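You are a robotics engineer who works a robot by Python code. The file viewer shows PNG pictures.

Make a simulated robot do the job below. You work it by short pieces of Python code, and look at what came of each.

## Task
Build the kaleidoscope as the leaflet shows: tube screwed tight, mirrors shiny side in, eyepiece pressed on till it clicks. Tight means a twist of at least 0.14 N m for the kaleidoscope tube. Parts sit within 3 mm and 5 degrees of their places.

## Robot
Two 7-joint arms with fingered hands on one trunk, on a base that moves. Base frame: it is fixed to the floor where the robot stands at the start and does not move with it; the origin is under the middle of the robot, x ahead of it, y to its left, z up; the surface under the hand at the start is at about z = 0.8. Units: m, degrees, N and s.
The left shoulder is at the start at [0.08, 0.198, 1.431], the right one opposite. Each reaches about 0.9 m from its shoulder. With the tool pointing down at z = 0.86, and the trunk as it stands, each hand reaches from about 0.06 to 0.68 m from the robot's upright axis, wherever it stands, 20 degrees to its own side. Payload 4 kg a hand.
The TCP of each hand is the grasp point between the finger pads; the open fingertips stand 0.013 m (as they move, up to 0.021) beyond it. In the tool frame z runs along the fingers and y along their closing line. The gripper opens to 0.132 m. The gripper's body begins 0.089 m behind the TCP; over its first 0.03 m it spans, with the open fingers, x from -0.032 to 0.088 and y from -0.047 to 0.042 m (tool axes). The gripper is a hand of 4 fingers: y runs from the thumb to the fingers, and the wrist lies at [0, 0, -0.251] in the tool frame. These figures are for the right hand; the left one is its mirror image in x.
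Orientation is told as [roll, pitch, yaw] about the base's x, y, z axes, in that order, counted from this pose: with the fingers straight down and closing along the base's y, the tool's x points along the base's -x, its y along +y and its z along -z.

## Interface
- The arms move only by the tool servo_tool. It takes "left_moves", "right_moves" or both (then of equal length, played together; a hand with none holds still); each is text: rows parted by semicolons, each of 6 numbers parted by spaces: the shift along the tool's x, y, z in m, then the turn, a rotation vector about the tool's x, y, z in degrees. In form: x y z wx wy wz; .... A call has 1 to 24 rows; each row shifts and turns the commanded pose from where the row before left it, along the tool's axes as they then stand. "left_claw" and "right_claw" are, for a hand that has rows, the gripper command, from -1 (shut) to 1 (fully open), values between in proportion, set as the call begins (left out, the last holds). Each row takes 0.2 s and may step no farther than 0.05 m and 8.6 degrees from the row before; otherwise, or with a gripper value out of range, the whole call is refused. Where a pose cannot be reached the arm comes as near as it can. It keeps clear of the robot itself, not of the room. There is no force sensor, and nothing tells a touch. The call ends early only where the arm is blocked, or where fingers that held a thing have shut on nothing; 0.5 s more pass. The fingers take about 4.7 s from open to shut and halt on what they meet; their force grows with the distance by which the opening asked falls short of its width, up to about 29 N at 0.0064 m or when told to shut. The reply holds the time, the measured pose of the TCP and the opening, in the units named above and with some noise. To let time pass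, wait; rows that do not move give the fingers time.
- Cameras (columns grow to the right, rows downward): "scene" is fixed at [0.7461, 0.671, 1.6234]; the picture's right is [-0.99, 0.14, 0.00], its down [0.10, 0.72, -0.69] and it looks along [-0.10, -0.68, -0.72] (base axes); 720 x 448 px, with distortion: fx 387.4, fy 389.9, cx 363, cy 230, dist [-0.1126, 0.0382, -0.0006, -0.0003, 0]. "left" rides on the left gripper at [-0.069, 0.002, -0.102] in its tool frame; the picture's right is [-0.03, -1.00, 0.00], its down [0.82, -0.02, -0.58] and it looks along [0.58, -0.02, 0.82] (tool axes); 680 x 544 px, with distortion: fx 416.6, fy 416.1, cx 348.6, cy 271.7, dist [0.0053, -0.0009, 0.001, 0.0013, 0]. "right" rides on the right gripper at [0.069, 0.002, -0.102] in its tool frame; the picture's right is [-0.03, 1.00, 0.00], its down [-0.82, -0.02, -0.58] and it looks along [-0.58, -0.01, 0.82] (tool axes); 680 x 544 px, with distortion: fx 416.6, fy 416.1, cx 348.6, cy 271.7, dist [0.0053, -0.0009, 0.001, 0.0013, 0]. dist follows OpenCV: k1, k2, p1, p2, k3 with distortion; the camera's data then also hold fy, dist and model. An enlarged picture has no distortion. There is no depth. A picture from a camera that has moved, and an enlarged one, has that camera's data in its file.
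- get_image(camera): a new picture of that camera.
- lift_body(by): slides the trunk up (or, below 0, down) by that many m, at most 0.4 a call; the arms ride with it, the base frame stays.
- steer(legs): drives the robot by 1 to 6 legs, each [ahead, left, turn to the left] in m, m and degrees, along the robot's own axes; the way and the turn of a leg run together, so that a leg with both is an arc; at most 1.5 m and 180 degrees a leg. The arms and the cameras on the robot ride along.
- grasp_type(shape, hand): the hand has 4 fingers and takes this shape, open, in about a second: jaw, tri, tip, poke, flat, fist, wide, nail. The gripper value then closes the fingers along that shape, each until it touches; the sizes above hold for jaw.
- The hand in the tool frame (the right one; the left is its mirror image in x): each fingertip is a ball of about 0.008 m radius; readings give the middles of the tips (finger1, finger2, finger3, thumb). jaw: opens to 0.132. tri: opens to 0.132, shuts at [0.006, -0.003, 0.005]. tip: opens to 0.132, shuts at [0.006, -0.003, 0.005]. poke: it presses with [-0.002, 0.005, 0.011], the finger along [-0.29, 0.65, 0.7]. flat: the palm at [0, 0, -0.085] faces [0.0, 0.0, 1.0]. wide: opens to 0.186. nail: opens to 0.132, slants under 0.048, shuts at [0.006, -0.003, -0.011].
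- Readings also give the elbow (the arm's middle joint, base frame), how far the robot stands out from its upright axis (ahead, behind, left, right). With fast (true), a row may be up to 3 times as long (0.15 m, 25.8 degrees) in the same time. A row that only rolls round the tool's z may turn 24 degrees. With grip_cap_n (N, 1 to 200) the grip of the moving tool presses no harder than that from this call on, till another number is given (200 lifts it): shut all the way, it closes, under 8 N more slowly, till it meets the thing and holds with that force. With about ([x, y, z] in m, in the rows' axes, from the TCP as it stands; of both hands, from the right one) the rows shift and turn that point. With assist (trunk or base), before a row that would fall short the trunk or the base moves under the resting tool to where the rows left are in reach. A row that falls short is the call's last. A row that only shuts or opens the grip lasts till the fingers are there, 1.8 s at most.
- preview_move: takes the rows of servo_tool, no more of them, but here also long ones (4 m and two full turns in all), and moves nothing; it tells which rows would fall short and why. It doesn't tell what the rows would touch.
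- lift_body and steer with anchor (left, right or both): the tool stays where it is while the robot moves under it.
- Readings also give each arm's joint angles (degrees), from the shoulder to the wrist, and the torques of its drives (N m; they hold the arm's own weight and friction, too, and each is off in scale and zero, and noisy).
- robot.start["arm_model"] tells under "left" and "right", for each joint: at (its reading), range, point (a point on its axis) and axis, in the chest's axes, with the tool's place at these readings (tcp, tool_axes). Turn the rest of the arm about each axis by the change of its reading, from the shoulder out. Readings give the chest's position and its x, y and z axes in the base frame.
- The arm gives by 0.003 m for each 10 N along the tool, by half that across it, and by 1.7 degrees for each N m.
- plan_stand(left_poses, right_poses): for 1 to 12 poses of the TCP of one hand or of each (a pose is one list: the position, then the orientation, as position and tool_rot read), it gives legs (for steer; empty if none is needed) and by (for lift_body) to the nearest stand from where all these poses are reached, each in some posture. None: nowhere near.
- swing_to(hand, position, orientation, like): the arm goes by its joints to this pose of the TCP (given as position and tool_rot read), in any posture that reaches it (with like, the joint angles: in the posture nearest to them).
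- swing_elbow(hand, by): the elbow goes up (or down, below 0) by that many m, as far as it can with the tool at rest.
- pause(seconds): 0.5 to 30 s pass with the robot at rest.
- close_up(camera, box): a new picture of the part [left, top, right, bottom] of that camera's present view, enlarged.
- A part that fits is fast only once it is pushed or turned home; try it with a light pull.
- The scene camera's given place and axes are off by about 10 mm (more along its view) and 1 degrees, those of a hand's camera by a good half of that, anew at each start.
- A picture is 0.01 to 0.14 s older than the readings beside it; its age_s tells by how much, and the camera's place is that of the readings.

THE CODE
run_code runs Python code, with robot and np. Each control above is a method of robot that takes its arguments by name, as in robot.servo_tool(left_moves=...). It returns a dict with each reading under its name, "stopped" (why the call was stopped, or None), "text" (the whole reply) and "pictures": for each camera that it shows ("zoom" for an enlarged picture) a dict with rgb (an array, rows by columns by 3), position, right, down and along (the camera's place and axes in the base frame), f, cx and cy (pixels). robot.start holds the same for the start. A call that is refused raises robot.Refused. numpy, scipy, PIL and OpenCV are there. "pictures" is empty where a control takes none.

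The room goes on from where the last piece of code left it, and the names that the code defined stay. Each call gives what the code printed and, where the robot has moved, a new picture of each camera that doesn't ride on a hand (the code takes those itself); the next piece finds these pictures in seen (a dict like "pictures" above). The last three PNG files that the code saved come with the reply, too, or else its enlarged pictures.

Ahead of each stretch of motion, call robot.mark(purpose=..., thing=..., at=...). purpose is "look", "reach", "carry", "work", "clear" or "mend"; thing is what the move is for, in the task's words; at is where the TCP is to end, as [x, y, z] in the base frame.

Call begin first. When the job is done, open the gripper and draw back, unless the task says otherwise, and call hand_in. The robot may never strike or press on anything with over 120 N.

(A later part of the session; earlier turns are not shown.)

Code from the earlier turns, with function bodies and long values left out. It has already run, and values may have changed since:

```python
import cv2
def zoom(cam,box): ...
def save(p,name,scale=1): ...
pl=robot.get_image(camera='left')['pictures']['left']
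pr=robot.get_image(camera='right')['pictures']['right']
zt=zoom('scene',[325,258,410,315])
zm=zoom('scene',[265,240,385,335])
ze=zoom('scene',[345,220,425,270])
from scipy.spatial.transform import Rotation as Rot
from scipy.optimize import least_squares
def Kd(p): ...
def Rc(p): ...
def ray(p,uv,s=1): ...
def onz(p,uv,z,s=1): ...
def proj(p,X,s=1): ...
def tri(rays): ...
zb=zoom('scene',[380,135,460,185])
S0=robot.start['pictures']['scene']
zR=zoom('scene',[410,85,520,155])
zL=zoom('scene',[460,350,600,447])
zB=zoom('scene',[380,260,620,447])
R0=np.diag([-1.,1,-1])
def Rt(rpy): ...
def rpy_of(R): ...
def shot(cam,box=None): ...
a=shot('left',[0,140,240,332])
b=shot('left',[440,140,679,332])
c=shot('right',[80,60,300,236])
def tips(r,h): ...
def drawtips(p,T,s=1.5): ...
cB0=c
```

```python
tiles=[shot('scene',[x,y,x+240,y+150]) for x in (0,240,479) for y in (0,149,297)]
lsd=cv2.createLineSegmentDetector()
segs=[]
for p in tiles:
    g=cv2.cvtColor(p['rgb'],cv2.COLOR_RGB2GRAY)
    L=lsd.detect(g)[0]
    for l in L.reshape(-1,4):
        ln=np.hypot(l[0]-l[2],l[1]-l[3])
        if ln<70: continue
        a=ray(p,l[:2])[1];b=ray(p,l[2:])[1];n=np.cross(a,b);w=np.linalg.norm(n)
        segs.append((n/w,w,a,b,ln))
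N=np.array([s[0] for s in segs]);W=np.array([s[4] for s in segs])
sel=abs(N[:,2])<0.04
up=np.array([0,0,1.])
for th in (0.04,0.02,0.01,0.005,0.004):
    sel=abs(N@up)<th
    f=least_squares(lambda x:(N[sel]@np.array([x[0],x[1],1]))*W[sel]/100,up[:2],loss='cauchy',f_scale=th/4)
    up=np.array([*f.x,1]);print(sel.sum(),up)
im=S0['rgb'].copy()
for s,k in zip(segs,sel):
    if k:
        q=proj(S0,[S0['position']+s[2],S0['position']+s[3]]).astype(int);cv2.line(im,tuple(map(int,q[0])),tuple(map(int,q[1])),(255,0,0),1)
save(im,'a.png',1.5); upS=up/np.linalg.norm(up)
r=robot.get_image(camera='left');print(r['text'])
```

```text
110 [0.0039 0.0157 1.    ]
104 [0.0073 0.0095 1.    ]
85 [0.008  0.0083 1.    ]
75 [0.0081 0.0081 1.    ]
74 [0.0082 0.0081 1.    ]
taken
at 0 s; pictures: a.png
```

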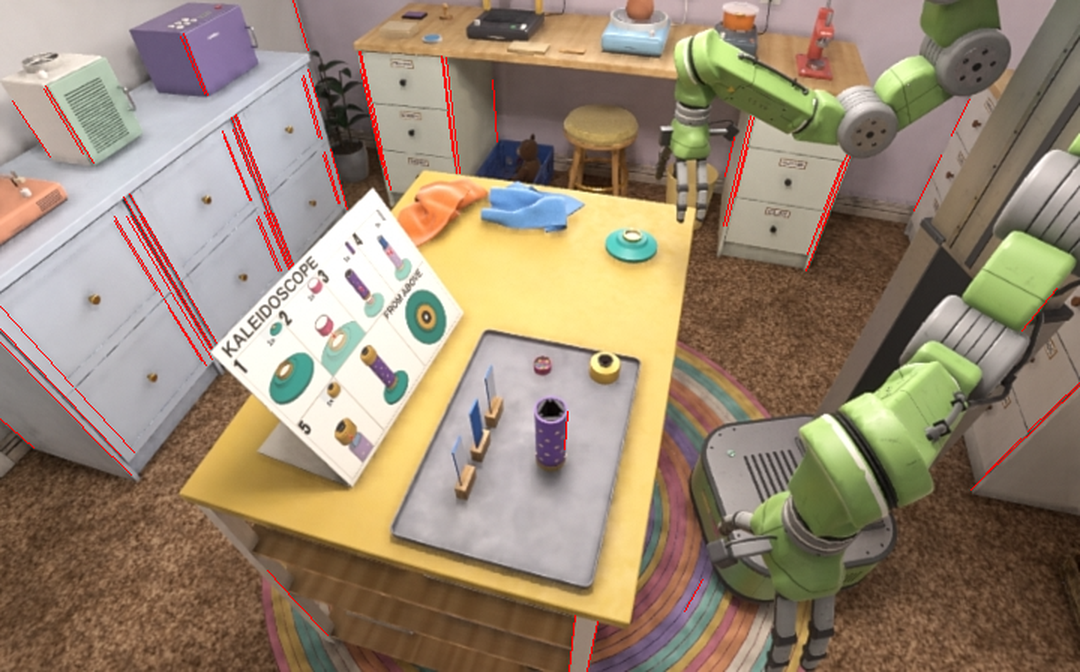

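```python
CAL={'scene':np.zeros(6),'left':np.zeros(6),'right':np.zeros(6)}
def cor(p,cal=None):
    c=(cal or CAL)[p['cam']]; R=p.get('_R')
    if R is None: R=p['_R']=Rc(p)
    q=dict(p); R2=R@Rot.from_rotvec(c[:3]).as_matrix()
    q['position']=p['position']+R@c[3:6]; q['right'],q['down'],q['along']=R2.T; q['_R']=R2; return q
for p in (S0,zt,zm,ze,zb,zR,zL,zB): p['cam']='scene'
pr['cam']='right';pl['cam']='left'
TR=tips(robot.start,'right');TL=tips(robot.start,'left')
obsT=[(zR,(576,619),TR[0]),(zR,(447,628),TR[1]),(zR,(306,345),TR[2]),(zR,(421,338),TR[3]),(zL,(476,686),TL[0]),(zL,(640,660),TL[1])]
def res(x):
    cal={'scene':x}; r=[]
    for p,uv,X in obsT:
        o,v=ray(cor(p,cal),uv,1.6); r+=list(np.cross(X-o,v)/0.0015)
    R=Rc(S0); u=Rc(cor(S0,cal))@R.T@upS; r+=list(u[:2]/0.001)
    r+=list(x[:3]/0.015)+list(x[3:]/np.array([.008,.008,.015]))
    return np.array(r)
f=least_squares(res,np.zeros(6));print(f.x,np.degrees(f.x[:3]),f.fun.round(1));CAL['scene']=f.x
print('socket top',tri([ray(cor(zb),(558,292),1.5),ray(pr,(179,172))]))
print('tray corner',tri([ray(cor(S0),(323,221)),ray(pr,(449,429))]))
print('leaflet corner',tri([ray(cor(S0),(309.5,209)),ray(pr,(393,442))]))
S=cor(S0)
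T4=[onz(S,uv,0.8) for uv in [(121,329),(420,416),(464,139),(283,114)]];print(np.array(T4))
d=T4[1]-T4[2];hd=np.degrees(np.arctan2(d[1],d[0]))-90;print(hd)
def uvT(X): 
    c,s=np.cos(np.radians(hd)),np.sin(np.radians(hd)); return np.array([c*X[0]+s*X[1],-s*X[0]+c*X[1]])
print([uvT(t) for t in T4])
for n,X in dict(base=onz(cor(zb),(558,292),0.845,1.5),baseR=onz(pr,(179,172),0.845),cell=onz(cor(ze),(239,313),0.82,1.6),eye=onz(cor(ze),(840,315),0.835,1.6),tube=onz(cor(zt),(571,190),0.915,1.6),mA=onz(cor(zm),(586,60),0.915,1.6),mB=onz(cor(zm),(509,231),0.915,1.6),mC=onz(cor(zm),(422,422),0.915,1.6)).items(): print(n,X,uvT(X))
# robot base outline, table leg
print('bumper',[onz(cor(zB),uv,0.05,1.6) for uv in [(403,225),(440,370),(600,527)]])
print('top',[onz(cor(zB),uv,0.3,1.6) for uv in [(430,160),(480,300),(580,70),(930,370)]])
print('leg',[uvT(onz(cor(zB),uv,z,1.6)) for uv,z in [((181,563),0.75),((181,563),0.72),((130,550),0.75),((130,550),0.72)]])
print('shelf edge from left cam',[uvT(onz(pl,uv,z)) for uv in [(510,0),(679,95)] for z in (0.1,0.2,0.3)], 'edge',[uvT(onz(pl,uv,0.8)) for uv in [(598,0),(679,48)]])
save(shot('left',[480,0,679,160]),'a.png',1.3)
```

```text
[-0.0092 -0.0132 -0.0038 -0.0115  0.0008  0.0058] [-0.5257 -0.7557 -0.2152] [ 0.4  0.1 -0.5  0.3 -0.8  0.9 -0.6  0.3 -0.2  0.   0.2 -0.3  0.2 -0.1 -0.1 -0.3  0.5  0.  -0.1  0.1 -0.6 -0.9 -0.3 -1.4  0.1  0.4]
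socket top (array([ 0.4211, -0.3778,  0.8313]), [0.0008521267911121473, 0.0008521267911121139])
tray corner (array([ 0.7728, -0.1417,  0.8053]), [0.0018660783488013831, 0.0018660783488016158])
leaflet corner (array([ 0.8116, -0.2083,  0.7968]), [0.0010029362168212097, 0.0010029362168211802])
[[ 1.2904  0.1487  0.8   ]
 [ 0.6142  0.432   0.8   ]
 [ 0.2228 -0.5065  0.8   ]
 [ 0.901  -0.7865  0.8   ]]
-22.640629919466406
[array([1.1337, 0.6339]), array([0.4006, 0.6352]), array([ 0.4006, -0.3816]), array([ 1.1343, -0.3791])]
base [ 0.4273 -0.3608  0.845 ] [ 0.5332 -0.1685]
baseR [ 0.4151 -0.3711  0.845 ] [ 0.5259 -0.1827]
cell [ 0.673  -0.0348  0.82  ] [0.6346 0.227 ]
eye [ 0.5628 -0.0055  0.835 ] [0.5215 0.2116]
tube [0.6828 0.1435 0.915 ] [0.5749 0.3953]
mA [0.7706 0.0565 0.915 ] [0.6895 0.3488]
mB [0.7983 0.1213 0.915 ] [0.69   0.4193]
mC [0.8263 0.1864 0.915 ] [0.6909 0.4901]
bumper [array([ 0.2101, -0.1615,  0.05  ]), array([0.225, 0.029, 0.05 ]), array([0.1099, 0.2232, 0.05  ])]
top [array([ 0.2432, -0.1036,  0.3   ]), array([0.2453, 0.0643, 0.3   ]), array([ 0.0316, -0.1975,  0.3   ]), array([-0.1679,  0.1957,  0.3   ])]
leg [array([0.4455, 0.6268]), array([0.4456, 0.6171]), array([0.4763, 0.6274]), array([0.4775, 0.6178])]
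shelf edge from left cam [array([0.4413, 0.3508]), array([0.4314, 0.3818]), array([0.4215, 0.4128]), array([ 0.4479, -0.1134]), array([ 0.4373, -0.0367]), array([0.4268, 0.0399])] edge [array([0.3947, 0.5169]), array([0.3958, 0.4478])]
at 0 s; pictures: a.png
```

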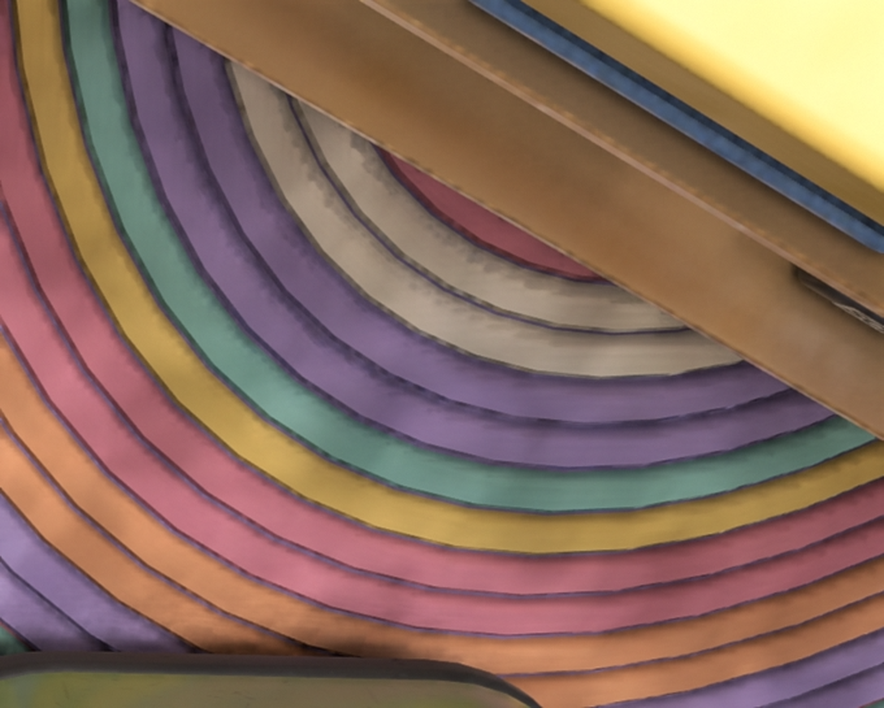

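```python
AM=robot.start['arm_model']
def fk(h,q,allp=False):
    m=AM[h]; R=np.eye(3); t=np.zeros(3); P=[];A=[]
    for i in range(7):
        a=np.array(m['axis'][i]);a=a/np.linalg.norm(a);p=np.array(m['point'][i])
        P.append(R@p+t);A.append(R@a)
        Ri=Rot.from_rotvec(a*np.radians(q[i]-m['at'][i])).as_matrix()
        t=R@(p-Ri@p)+t;R=R@Ri
    out=(R@np.array(m['tcp'])+t, R@np.array(m['tool_axes']).T)
    return out+(np.array(P),np.array(A)) if allp else out
def Rz(d): return Rot.from_euler('z',d,degrees=True).as_matrix()
def W(u,v,z): return Rz(hd)@np.array([u,v,z])
def ik(h,X,R,q0,chest):
    cp,cR=chest; Xc=cR.T@(X-cp);Rcx=cR.T@R; rg=np.array(AM[h]['range'])
    q0=np.clip(q0,rg[:,0]+.1,rg[:,1]-.1)
    def r(q):
        p,M=fk(h,q); return np.r_[(p-Xc)*1000,np.degrees(Rot.from_matrix(M@Rcx.T).as_rotvec())*3,(q-q0)*0.005]
    f=least_squares(r,q0,bounds=(rg[:,0],rg[:,1])); return f.x,np.linalg.norm(f.fun[:6])
def chest_at(u,v,dz): return W(u,v,0)+Rz(hd)@np.array([-0.0098,0.0138,1.435+dz]), Rz(hd)@np.array(robot.start['chest axes']).T
def Rdown(yawrel): return Rt([0,0,hd+yawrel])
def Rside(az,tilt):
    # tool z points along azimuth az (table frame), tilt from straight down; tool +x on top
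    a=np.radians(az+hd);t=np.radians(tilt);h=np.array([np.cos(a),np.sin(a),0]);up=np.array([0,0,1.])
    z=h*np.sin(t)-up*np.cos(t);x=h*np.cos(t)+up*np.sin(t);return np.array([x,np.cross(z,x),z]).T
ch=chest_at(0.12,0.03,-0.12)
q=np.array(robot.start['left_joint angles'])
for n,X,y in [('cell',W(.635,.227,.82),-90),('sock',W(.533,-.186,.845),-110),('tube',W(.575,.395,.9),-90),('tubeS',W(.533,-.186,.93),-90),('mC',W(.69,.49,.91),-90),('mA',W(.69,.35,.91),-90),('hi',W(.533,-.186,1.08),-180),('eye',W(.52,.21,.83),-120)]:
    q,e=ik('left',X,Rdown(y),q,ch);print(n,q.round(0),round(e,2))
from scipy.spatial.transform import Slerp
for az in (20,40,60):
    q=np.array(robot.start['right_joint angles'])
    X0=W(0.5,-0.224,1.0126);Ra=Rdown(0);Rb=Rside(az,72);X1=W(.533,-.186,.845)-0.046*W(np.cos(np.radians(az)),np.sin(np.radians(az)),0)
    print(az,'angle',np.degrees(Rot.from_matrix(Rb@Ra.T).magnitude()))
    sl=Slerp([0,1],Rot.from_matrix([Ra,Rb]))
    for t in np.linspace(0,1,9):
        q,e=ik('right',X0+(X1-X0)*t,sl(t).as_matrix(),q,ch);print('  ',q.round(0),round(e,2))
```

```text
cell [ -0.  24. -12.  99. 124. 142. 124.] 0.0
sock [-51.  42. -13.  75. 132. 131. 164.] 0.0
tube [ 24.  27. -26. 123. 106. 164.  82.] 23.24
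tubeS [-51.  49. -19.  87. 109. 160. 161.] 0.0
mC [ 28.  55. -23.  78. 124. 142.  96.] 0.0
mA [ 14.  47. -26.  96. 109. 161.  95.] 0.0
hi [-51.  57. -26. 105. 106. 164.  67.] 74.84
eye [ -3.  12. -26. 130. 110. 159.  83.] 0.0
20 angle 163.84825377868387
   [  11.  -53.   95.   82.   74. -164.  -26.] 21.46
   [  20.  -51.   95.   75.   88. -164.  -12.] 17.82
   [  28.  -48.   95.   66.  100. -164.    1.] 5.94
   [  36.  -48.   91.   64.  103. -155.    5.] 0.0
   [  44.  -50.   85.   66.  103. -143.    5.] 0.0
   [  50.  -54.   79.   67.  102. -131.    5.] 0.0
   [  56.  -59.   74.   68.  102. -118.    5.] 0.0
   [  60.  -64.   69.   69.  102. -105.    5.] 0.0
   [ 61. -66.  60.  74. 103. -89.   7.] 0.0
40 angle 147.87328964941412
   [  11.  -53.   95.   82.   74. -164.  -26.] 21.46
   [  19.  -50.   95.   74.   86. -164.  -13.] 22.53
   [  26.  -46.   95.   64.   97. -164.   -1.] 16.55
   [  33.  -43.   95.   53.  107. -164.    9.] 3.85
   [  40.  -41.   90.   50.  109. -156.   12.] 0.0
   [  46.  -42.   84.   50.  109. -146.   13.] 0.0
   [  51.  -44.   79.   50.  108. -136.   14.] 0.0
   [  56.  -48.   75.   50.  107. -125.   14.] 0.0
   [  60.  -52.   72.   50.  107. -114.   15.] 0.0
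60 angle 132.27933857042106
   [  11.  -53.   95.   82.   74. -164.  -26.] 21.46
   [  17.  -49.   95.   73.   84. -164.  -15.] 26.26
   [  24.  -44.   95.   61.   94. -164.   -4.] 25.09
   [  30.  -38.   95.   47.  103. -164.    5.] 17.17
   [  35.  -32.   95.   32.  110. -164.   13.] 2.52
   [  41.  -29.   89.   29.  112. -157.   16.] 0.0
   [  46.  -28.   83.   27.  112. -149.   17.] 0.0
   [  50.  -29.   78.   26.  112. -141.   18.] 0.0
   [  54.  -30.   73.   25.  112. -132.   19.] 0.0
at 0 s; pictures: none, as the robot has not moved
```

```python
for u,v,dz in [(0.14,0.02,0),(0.14,0.02,-0.03)]:
    ch=chest_at(u,v,dz);print(u,v,dz)
    q=np.array(robot.start['left_joint angles'])
    for n,X,y in [('cell',W(.635,.227,.815),-120),('sock',W(.533,-.186,.84),-160),('tube',W(.575,.395,.9),-120),('tubeS',W(.533,-.186,.93),-160),('mC',W(.69,.49,.91),-90),('mChi',W(.69,.49,1.0),-90),('mA',W(.69,.35,.91),-90),('hi',W(.533,-.186,1.08),-180),('mid',W(.62,.1,1.06),-180),('eye',W(.52,.21,.83),-120),('eyehi',W(.52,.21,.95),-120)]:
        q,e=ik('left',X,Rdown(y),q,ch);print(n,q.round(0),round(e,2))
P=[list(W(.635,.227,.815))+[0,0,hd-120],list(W(.533,-.186,.84))+[0,0,hd-150],list(W(.69,.49,.91))+[0,0,hd-90],list(W(.533,-.186,1.07))+[0,0,hd-150],list(W(.575,.395,.9))+[0,0,hd-120]]
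print(robot.plan_stand(left_poses=[[float(x) for x in p] for p in P])['text'])
```

```text
0.14 0.02 0
cell [  1.  22. -18.  85. 146. 107. 115.] 0.0
sock [-52.  42. -18.  59. 150.  99. 132.] 0.0
tube [ 27.  13.  -7.  99. 131. 133.  74.] 0.0
tubeS [-52.  36. -10.  75. 136. 126. 118.] 0.0
mC [ 30.  44. -12.  60. 143. 112. 113.] 0.0
mChi [ 30.  41.  -4.  70. 128. 137.  98.] 0.0
mA [ 16.  30.  -7.  77. 137. 124. 121.] 0.0
hi [-52.  18.  46.  51. 113. 156.  76.] 0.0
mid [-16. -13.  72.  56. 114. 155.  40.] 0.0
eye [ -1. -28.  42.  74. 146. 106. 118.] 0.0
eyehi [ -1. -40.  64.  79. 133. 130. 104.] 0.0
0.14 0.02 -0.03
cell [  1.  21. -17.  90. 142. 116. 110.] 0.0
sock [-52.  40. -17.  66. 145. 108. 127.] 0.0
tube [ 27.  12.  -3. 101. 123. 143.  67.] 0.0
tubeS [-52.  35.  -7.  78. 130. 134. 112.] 0.0
mC [ 30.  43. -10.  64. 139. 121. 109.] 0.0
mChi [ 30.  40.   2.  70. 121. 146.  91.] 0.0
mA [ 16.  28.  -2.  79. 131. 133. 115.] 0.0
hi [-52.  17.  56.  44. 111. 159.  73.] 0.0
mid [-16. -15.  83.  48. 112. 157.  39.] 0.0
eye [ -1. -33.  52.  73. 144. 111. 116.] 0.0
eyehi [ -1. -45.  75.  76. 131. 133. 102.] 0.0
legs: [[0.15, 0.075, 0.0], [0.0, 0.0, -60.0]]
by: -0.1
at 0 s; pictures: scene
```

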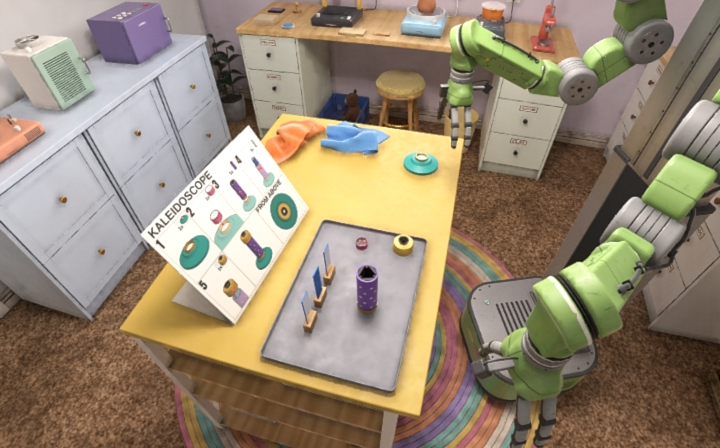

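```python
robot.mark(purpose='reach',thing='bead cell (stand square to the table)',at=[float(x) for x in W(0.633,0.508,1.015)])
r=robot.steer(legs=[[0.132,0.0,-22.6]]);print(r['text']);LAST=r
L1=shot('left');R1=shot('right');save(L1,'l.png');save(R1,'r.png')
```

```text
clock: 2.2
left_position: [0.7834, 0.2214, 1.0137]
left_tool_rot: [0.0, 0.1, -23.0]
left_grip_width: 0.132
left_shape: jaw
left_fingertips: [[-0.0177, 0.0733, 0.005], [0.0178, 0.074, 0.0048], [0.0178, -0.0738, 0.0055], [-0.0171, -0.0745, 0.0055]]
left_joint angles: [33.9, 38.8, -10.6, 86.2, 116.6, 152.0, 172.6]
left_joint torques: [1.29, 15.17, 13.0, 9.03, 0.05, -0.05, -0.01]
left_elbow: [0.4922, 0.1667, 1.1706]
right_position: [0.3834, -0.4107, 1.0107]
right_tool_rot: [-0.1, -0.1, -22.9]
right_grip_width: 0.1314
right_shape: jaw
right_fingertips: [[0.0179, 0.0734, 0.0052], [-0.0168, 0.0738, 0.0046], [-0.0184, -0.0746, 0.0053], [0.0176, -0.0746, 0.0047]]
right_joint angles: [10.9, -38.1, 67.8, 83.8, 61.4, -149.6, -39.4]
right_joint torques: [0.7, 4.79, 10.63, 6.09, 0.07, -0.12, -0.03]
right_elbow: [0.1356, -0.2473, 1.1668]
trunk travel left (down, up): [-0.84, 0.0]
robot x, y, heading: [0.131, -0.0247, -23.1]
stands out: [0.601, 0.275, 0.565, 0.338]
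chest position: [0.1327, -0.026, 1.4354]
chest axes: [[0.9211, -0.3893, -0.0032], [0.3893, 0.9211, -0.0006], [0.0032, -0.0007, 1.0]]
at 2 s; pictures: scene, l.png, r.png
```

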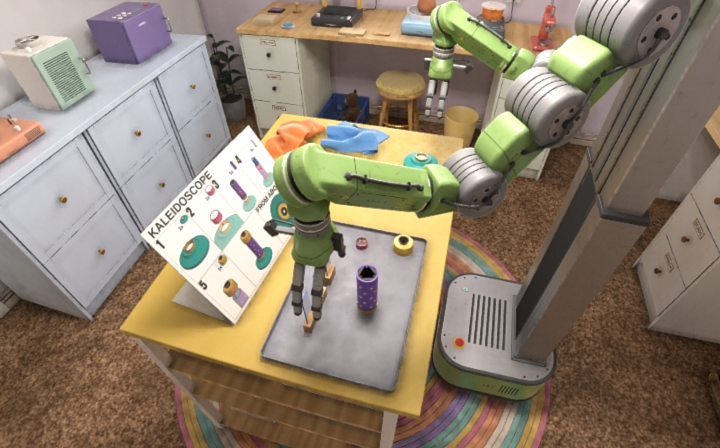

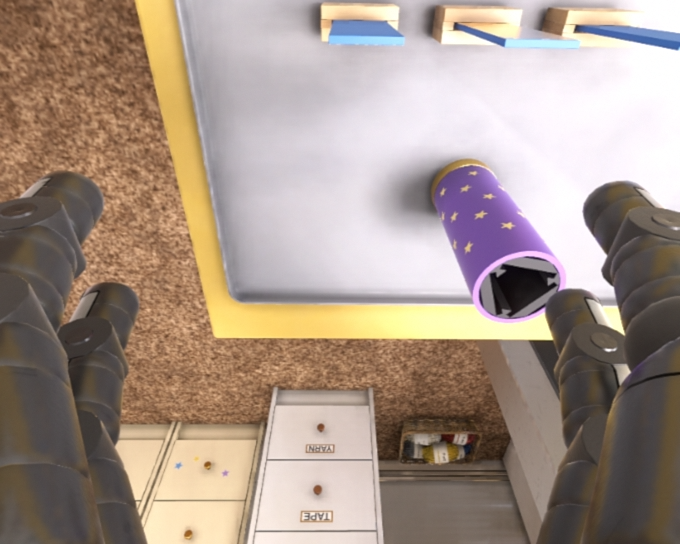

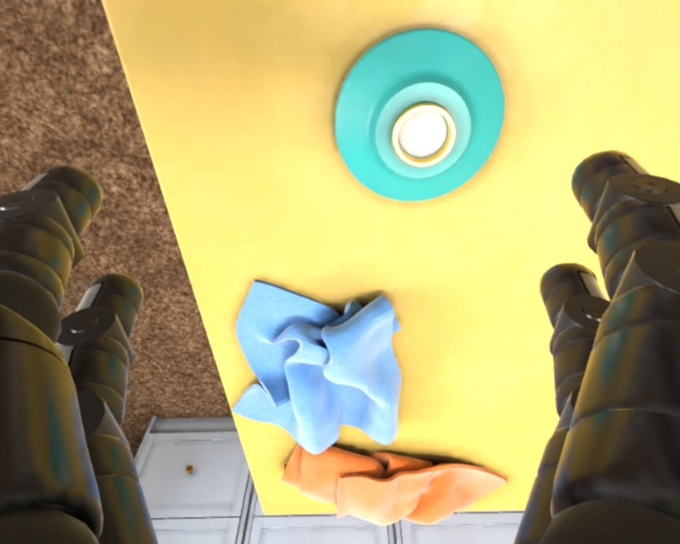

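```python
L1t=shot('left',[455,235,585,339]); L1m=shot('left',[310,0,430,96]); L1n=shot('left',[425,0,600,140]); L1c=shot('left',[190,270,310,366]); L1b=shot('left',[410,140,530,236])
R1b=shot('right',[305,20,540,208]); R1s=shot('right',[360,78,490,182])
zR1=shot('scene',[390,70,490,132]); zL1=shot('scene',[255,245,385,326]); rd1=LAST
save(L1t,'a.png',1.5);save(L1n,'b.png',1.5);save(R1s,'c.png',1.5)
for p in (L1,R1):
    h=p['cam']; R=Rt(LAST[h+'_tool_rot']); print(R.T@(p['position']-LAST[h+'_position']), (R.T@Rc(p)).T.ravel())
for p in (pl,pr):
    h=p['cam']; R=Rt(robot.start[h+'_tool_rot']); print(R.T@(p['position']-robot.start[h+'_position']), (R.T@Rc(p)).T.ravel())
```

```text
[-0.0688  0.001  -0.1025] [-0.0264 -0.9996 -0.0029  0.817  -0.0199 -0.5763  0.576  -0.0176  0.8172]
[ 0.0702  0.0009 -0.1029] [-0.0265  0.9996  0.0007 -0.8174 -0.0212 -0.5757 -0.5755 -0.0158  0.8177]
[-0.068   0.0002 -0.101 ] [-0.0256 -0.9997  0.0018  0.815  -0.0219 -0.5791  0.5789 -0.0134  0.8153]
[ 0.0693  0.0012 -0.1014] [-0.0262  0.9997  0.0012 -0.8171 -0.0208 -0.5761 -0.5759 -0.0161  0.8174]
at 2 s; pictures: a.png, b.png, c.png
```

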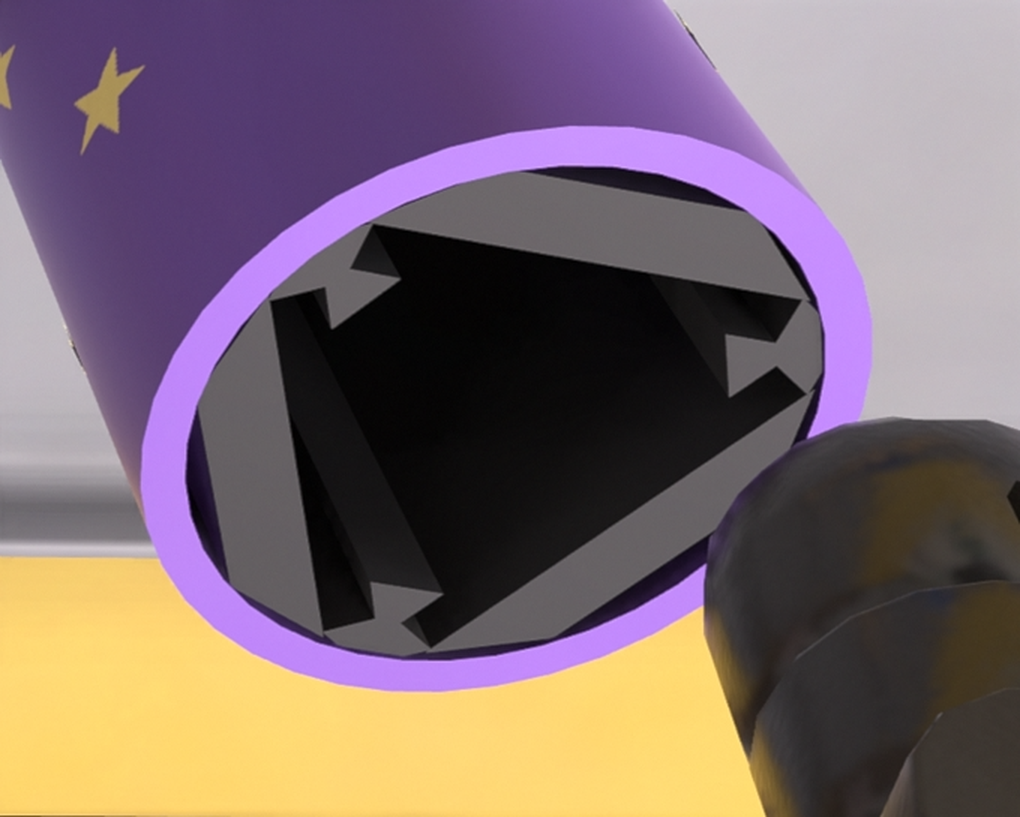

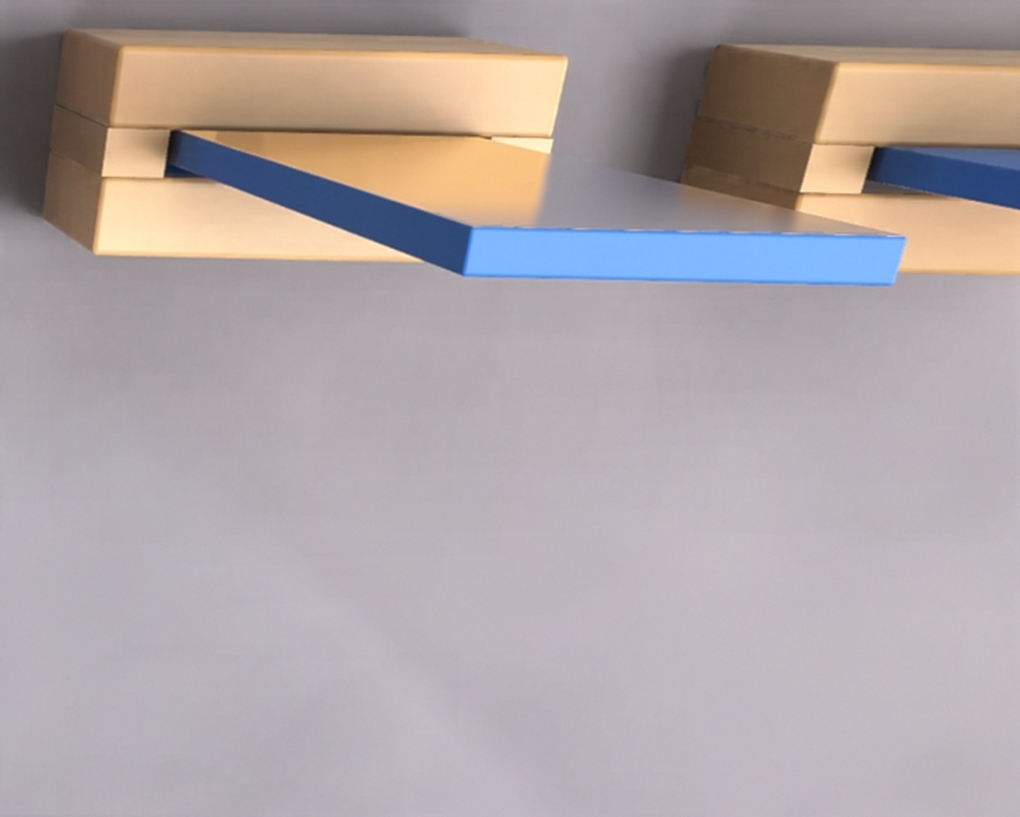

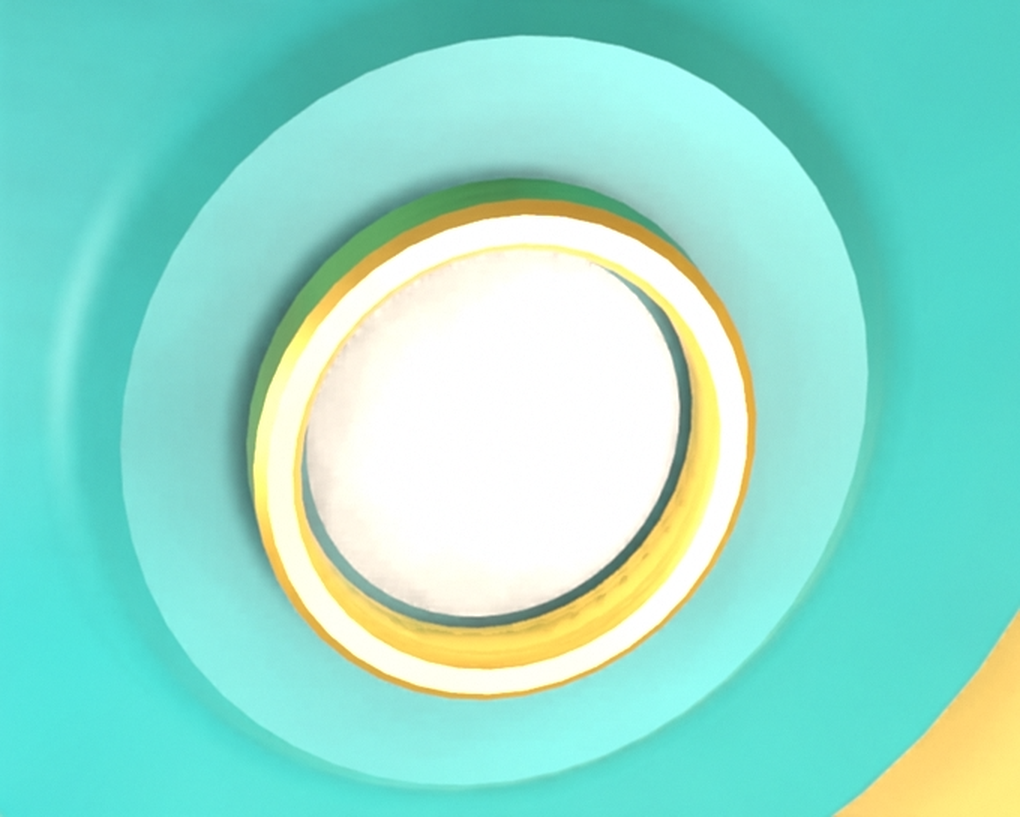

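```python
save(drawtips(cor(zR1),tips(LAST,'right'),1.6),'a.png');save(drawtips(cor(zL1),tips(LAST,'left'),1.6),'b.png');save(L1m,'c.png',1.5)
```

```text
at 2 s; pictures: a.png, b.png, c.png
```

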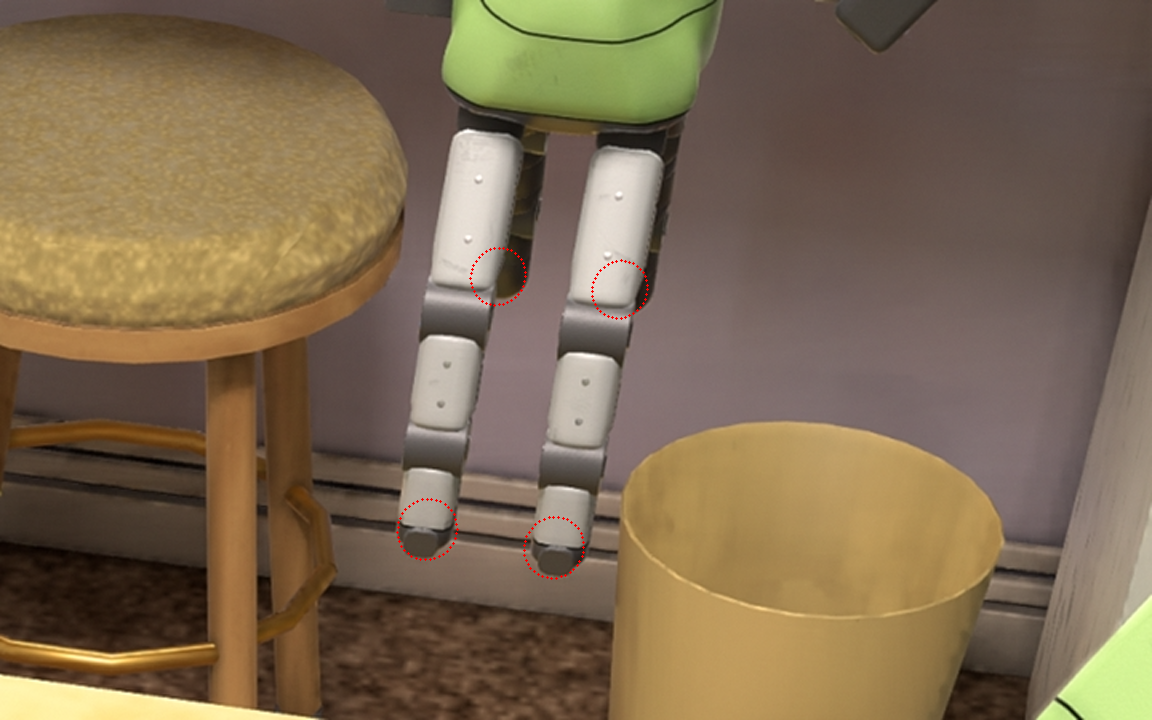

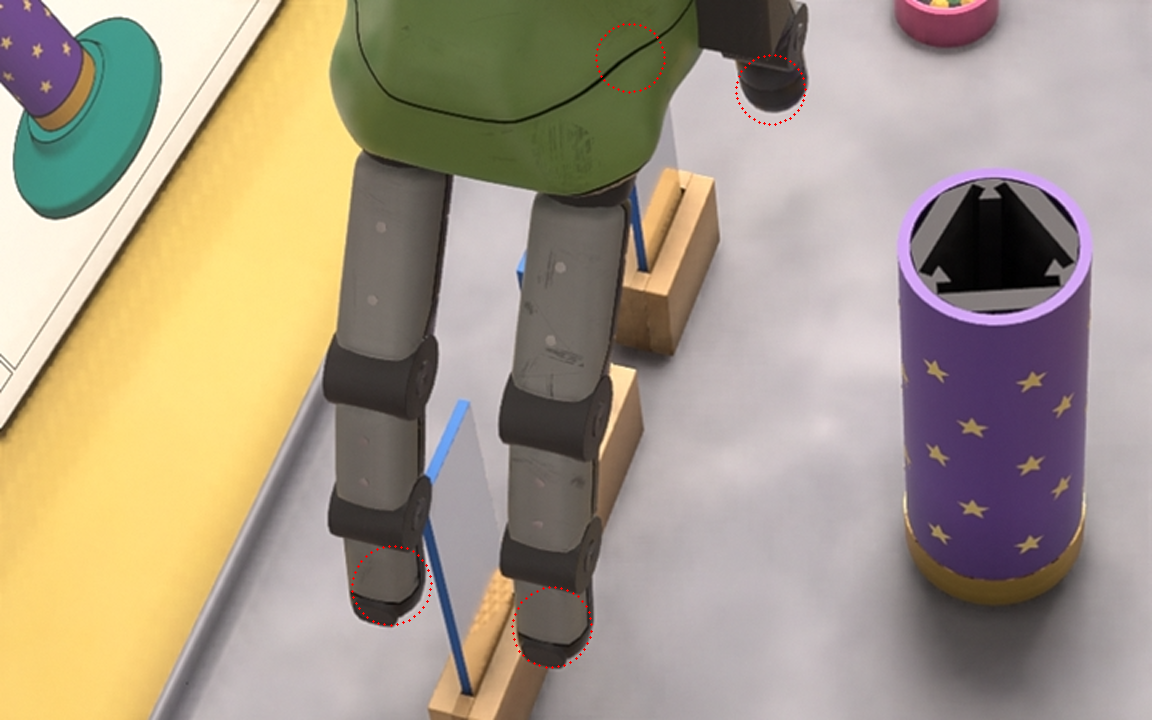

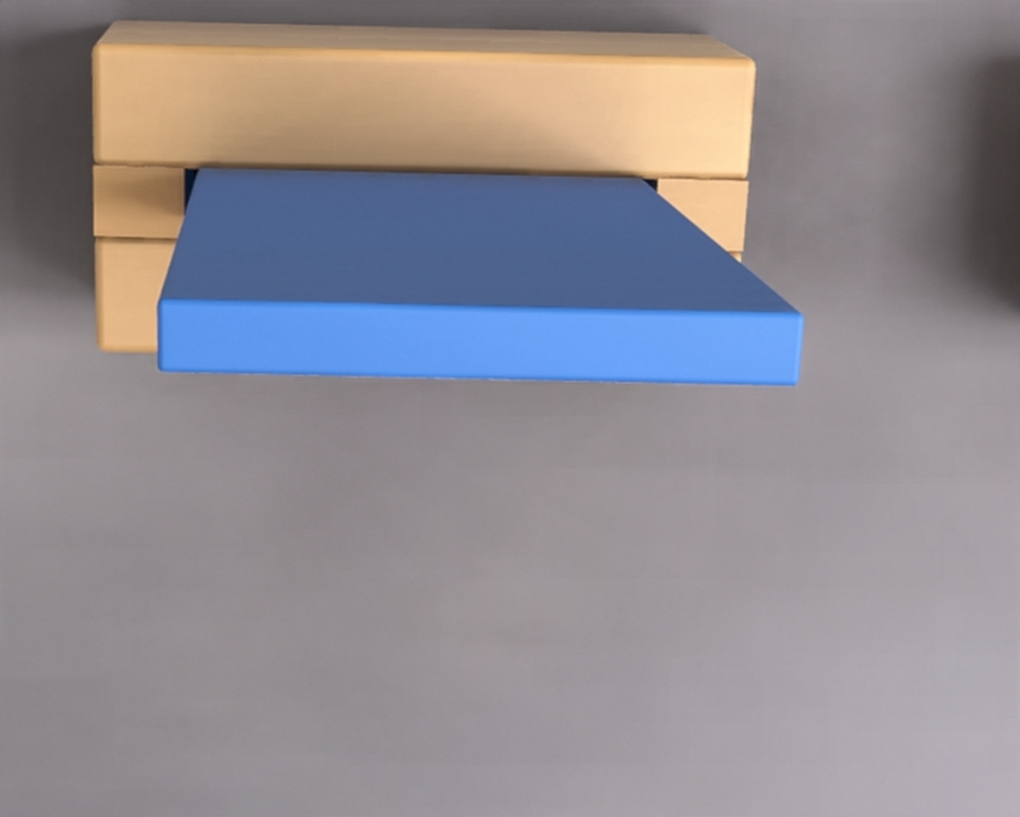

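```python
from scipy.ndimage import map_coordinates, gaussian_filter
def pj(q,X):
    R=q.get('_R'); R=Rc(q) if R is None else R
    c=(np.asarray(X,float)-q['position'])@R
    if 'dist' in q: return proj(q,np.reshape(X,(-1,3))).reshape(np.shape(X)[:-1]+(2,))
    return np.stack([q['f']*c[...,0]/c[...,2]+q['cx'],q['f']*c[...,1]/c[...,2]+q['cy']],-1)
def samp(im,uv):
    return np.stack([map_coordinates(im[...,k],[uv[...,1],uv[...,0]],order=1,mode='nearest') for k in range(3)],-1)
def circ_fit(P):
    A=np.c_[2*P[:,:2],np.ones(len(P))];b=(P[:,:2]**2).sum(1);s=np.linalg.lstsq(A,b,rcond=None)[0];return np.r_[s[:2],np.sqrt(s[2]+s[0]**2+s[1]**2)]
VIS=[]
def circle(p,z,clicks=None,s=1,init=None,win=3,arc=None,show=True):
    q=cor(p); im=gaussian_filter(p['rgb'].astype(float),(0.8,0.8,0))
    x=circ_fit(np.array([onz(q,c,z,s) for c in clicks])) if init is None else np.array(init,float)
    t=np.radians(np.arange(0,360,2.) if arc is None else np.concatenate([np.arange(a,b,2.) for a,b in arc]));D=np.c_[np.cos(t),np.sin(t),0*t]
    for w in (win,2.5,2):
        C=np.array([x[0],x[1],z]);u0=pj(q,C+x[2]*D);T=pj(q,C+x[2]*D+1e-5*np.c_[-D[:,1],D[:,0],0*t])-u0
        n=np.c_[T[:,1],-T[:,0]];n/=np.linalg.norm(n,axis=1)[:,None]
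        k=np.arange(-w,w+.01,.125);U=u0[:,None]+n[:,None]*k[None,:,None]
        G=np.linalg.norm(samp(im,U+n[:,None]*.75)-samp(im,U-n[:,None]*.75),axis=-1)
        j=G.argmax(1);g=G.max(1);H,Wd=im.shape[:2]
        ok=(j>0)&(j<len(k)-1)&(g>7)&(u0[:,0]>3)&(u0[:,0]<Wd-4)&(u0[:,1]>3)&(u0[:,1]<H-4)
        E=(u0+n*k[j][:,None])[ok];P=np.array([onz(q,e,z) for e in E]);px=np.linalg.norm(C-q['position'])/q['f']
        f=least_squares(lambda y:(np.hypot(P[:,0]-y[0],P[:,1]-y[1])-y[2])/px,x,loss='cauchy',f_scale=.6,x_scale=px);x=f.x
    C=np.array([x[0],x[1],z])
    if show:
        u=pj(q,C+x[2]*D);lo=np.maximum(u.min(0)-15,0).astype(int);hi=np.minimum(u.max(0)+15,[Wd,H]).astype(int);sc=400/max(hi-lo)
        v=cv2.resize(p['rgb'][lo[1]:hi[1],lo[0]:hi[0]],None,fx=sc,fy=sc,interpolation=cv2.INTER_CUBIC)
        for e in u[::3]: cv2.circle(v,tuple(int(a*16) for a in (e-lo+.5)*sc-.5),14,(255,0,0),-1,cv2.LINE_AA,4)
        VIS.append(v)
    return dict(p=p,uv=pj(q,C),ratio=x[2]/(q['position'][2]-z),C=C,r=x[2],n=int((abs(f.fun)<1).sum()),E=E[abs(f.fun)<1.5])
def flush(name='v.png',cols=3):
    n=len(VIS);rows=(n+cols-1)//cols;M=np.zeros((rows*402,min(cols,n)*402,3),np.uint8)
    for i,v in enumerate(VIS): M[i//cols*402:i//cols*402+v.shape[0],i%cols*402:i%cols*402+v.shape[1]]=v[:402,:402]
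    save(M,name);VIS.clear()
CO=[]  # circle observations
PO=[]  # point observations
def addc(name,*a,**k):
    c=circle(*a,**k);CO.append((name,c));print(name,c['p']['cam'],c['C'],round(c['r'],5),c['n']);return c
def addp(name,p,uv,s=1): PO.append((name,p,(np.array(uv,float)+.5)/s-.5))
addc('tubeO',zt,0.905,[(431,190),(712,190),(571,77),(571,303)],1.6)
addc('tubeO',L1t,0.905,[(141,490),(872,340),(590,126),(420,691)],1.5)
addc('step',zb,0.825,[(429,312),(684,322),(556,392),(470,368),(650,367)],1.5)
addc('step',cB0,0.825,[(425,297),(683,535),(530,696),(300,337)],1.5)
addc('step',R1s,0.825,[(121,450),(868,375),(535,35),(460,786)],1.5)
addc('floor',R1s,0.825,[(680,405),(475,617),(306,460),(620,282),(620,545)],1.5)
addc('floor',cB0,0.825,[(364,478),(385,430),(495,606),(565,570),(410,568)],1.5)
addc('sock',R1s,0.833,[(747,420),(530,214),(480,694),(267,470)],1.5)
addc('cellO',ze,0.82,[(152,313),(327,313),(239,247),(239,380)],1.6)
addc('cup',ze,0.845,[(767,286),(920,288),(843,229),(843,346)],1.6)
addc('eyeT',ze,0.835,[(702,315),(979,320),(840,212),(840,419)],1.6)
flush(cols=4)
```

```text
tubeO scene [0.6817 0.1355 0.905 ] 0.02558 180
tubeO left [0.6552 0.1535 0.905 ] 0.029 153
step scene [ 0.4217 -0.3782  0.825 ] 0.03218 131
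step right [ 0.4211 -0.3773  0.825 ] 0.03245 150
step right [ 0.4192 -0.3729  0.825 ] 0.03236 180
floor right [ 0.4193 -0.3729  0.825 ] 0.01621 139
floor right [ 0.4211 -0.3775  0.825 ] 0.01632 133
sock right [ 0.4193 -0.3729  0.833 ] 0.02037 180
cellO scene [ 0.6731 -0.0343  0.82  ] 0.01643 126
cup scene [ 0.5632 -0.0041  0.845 ] 0.01438 170
eyeT scene [ 0.5627 -0.0059  0.835 ] 0.02596 180
at 2 s; pictures: v.png
```

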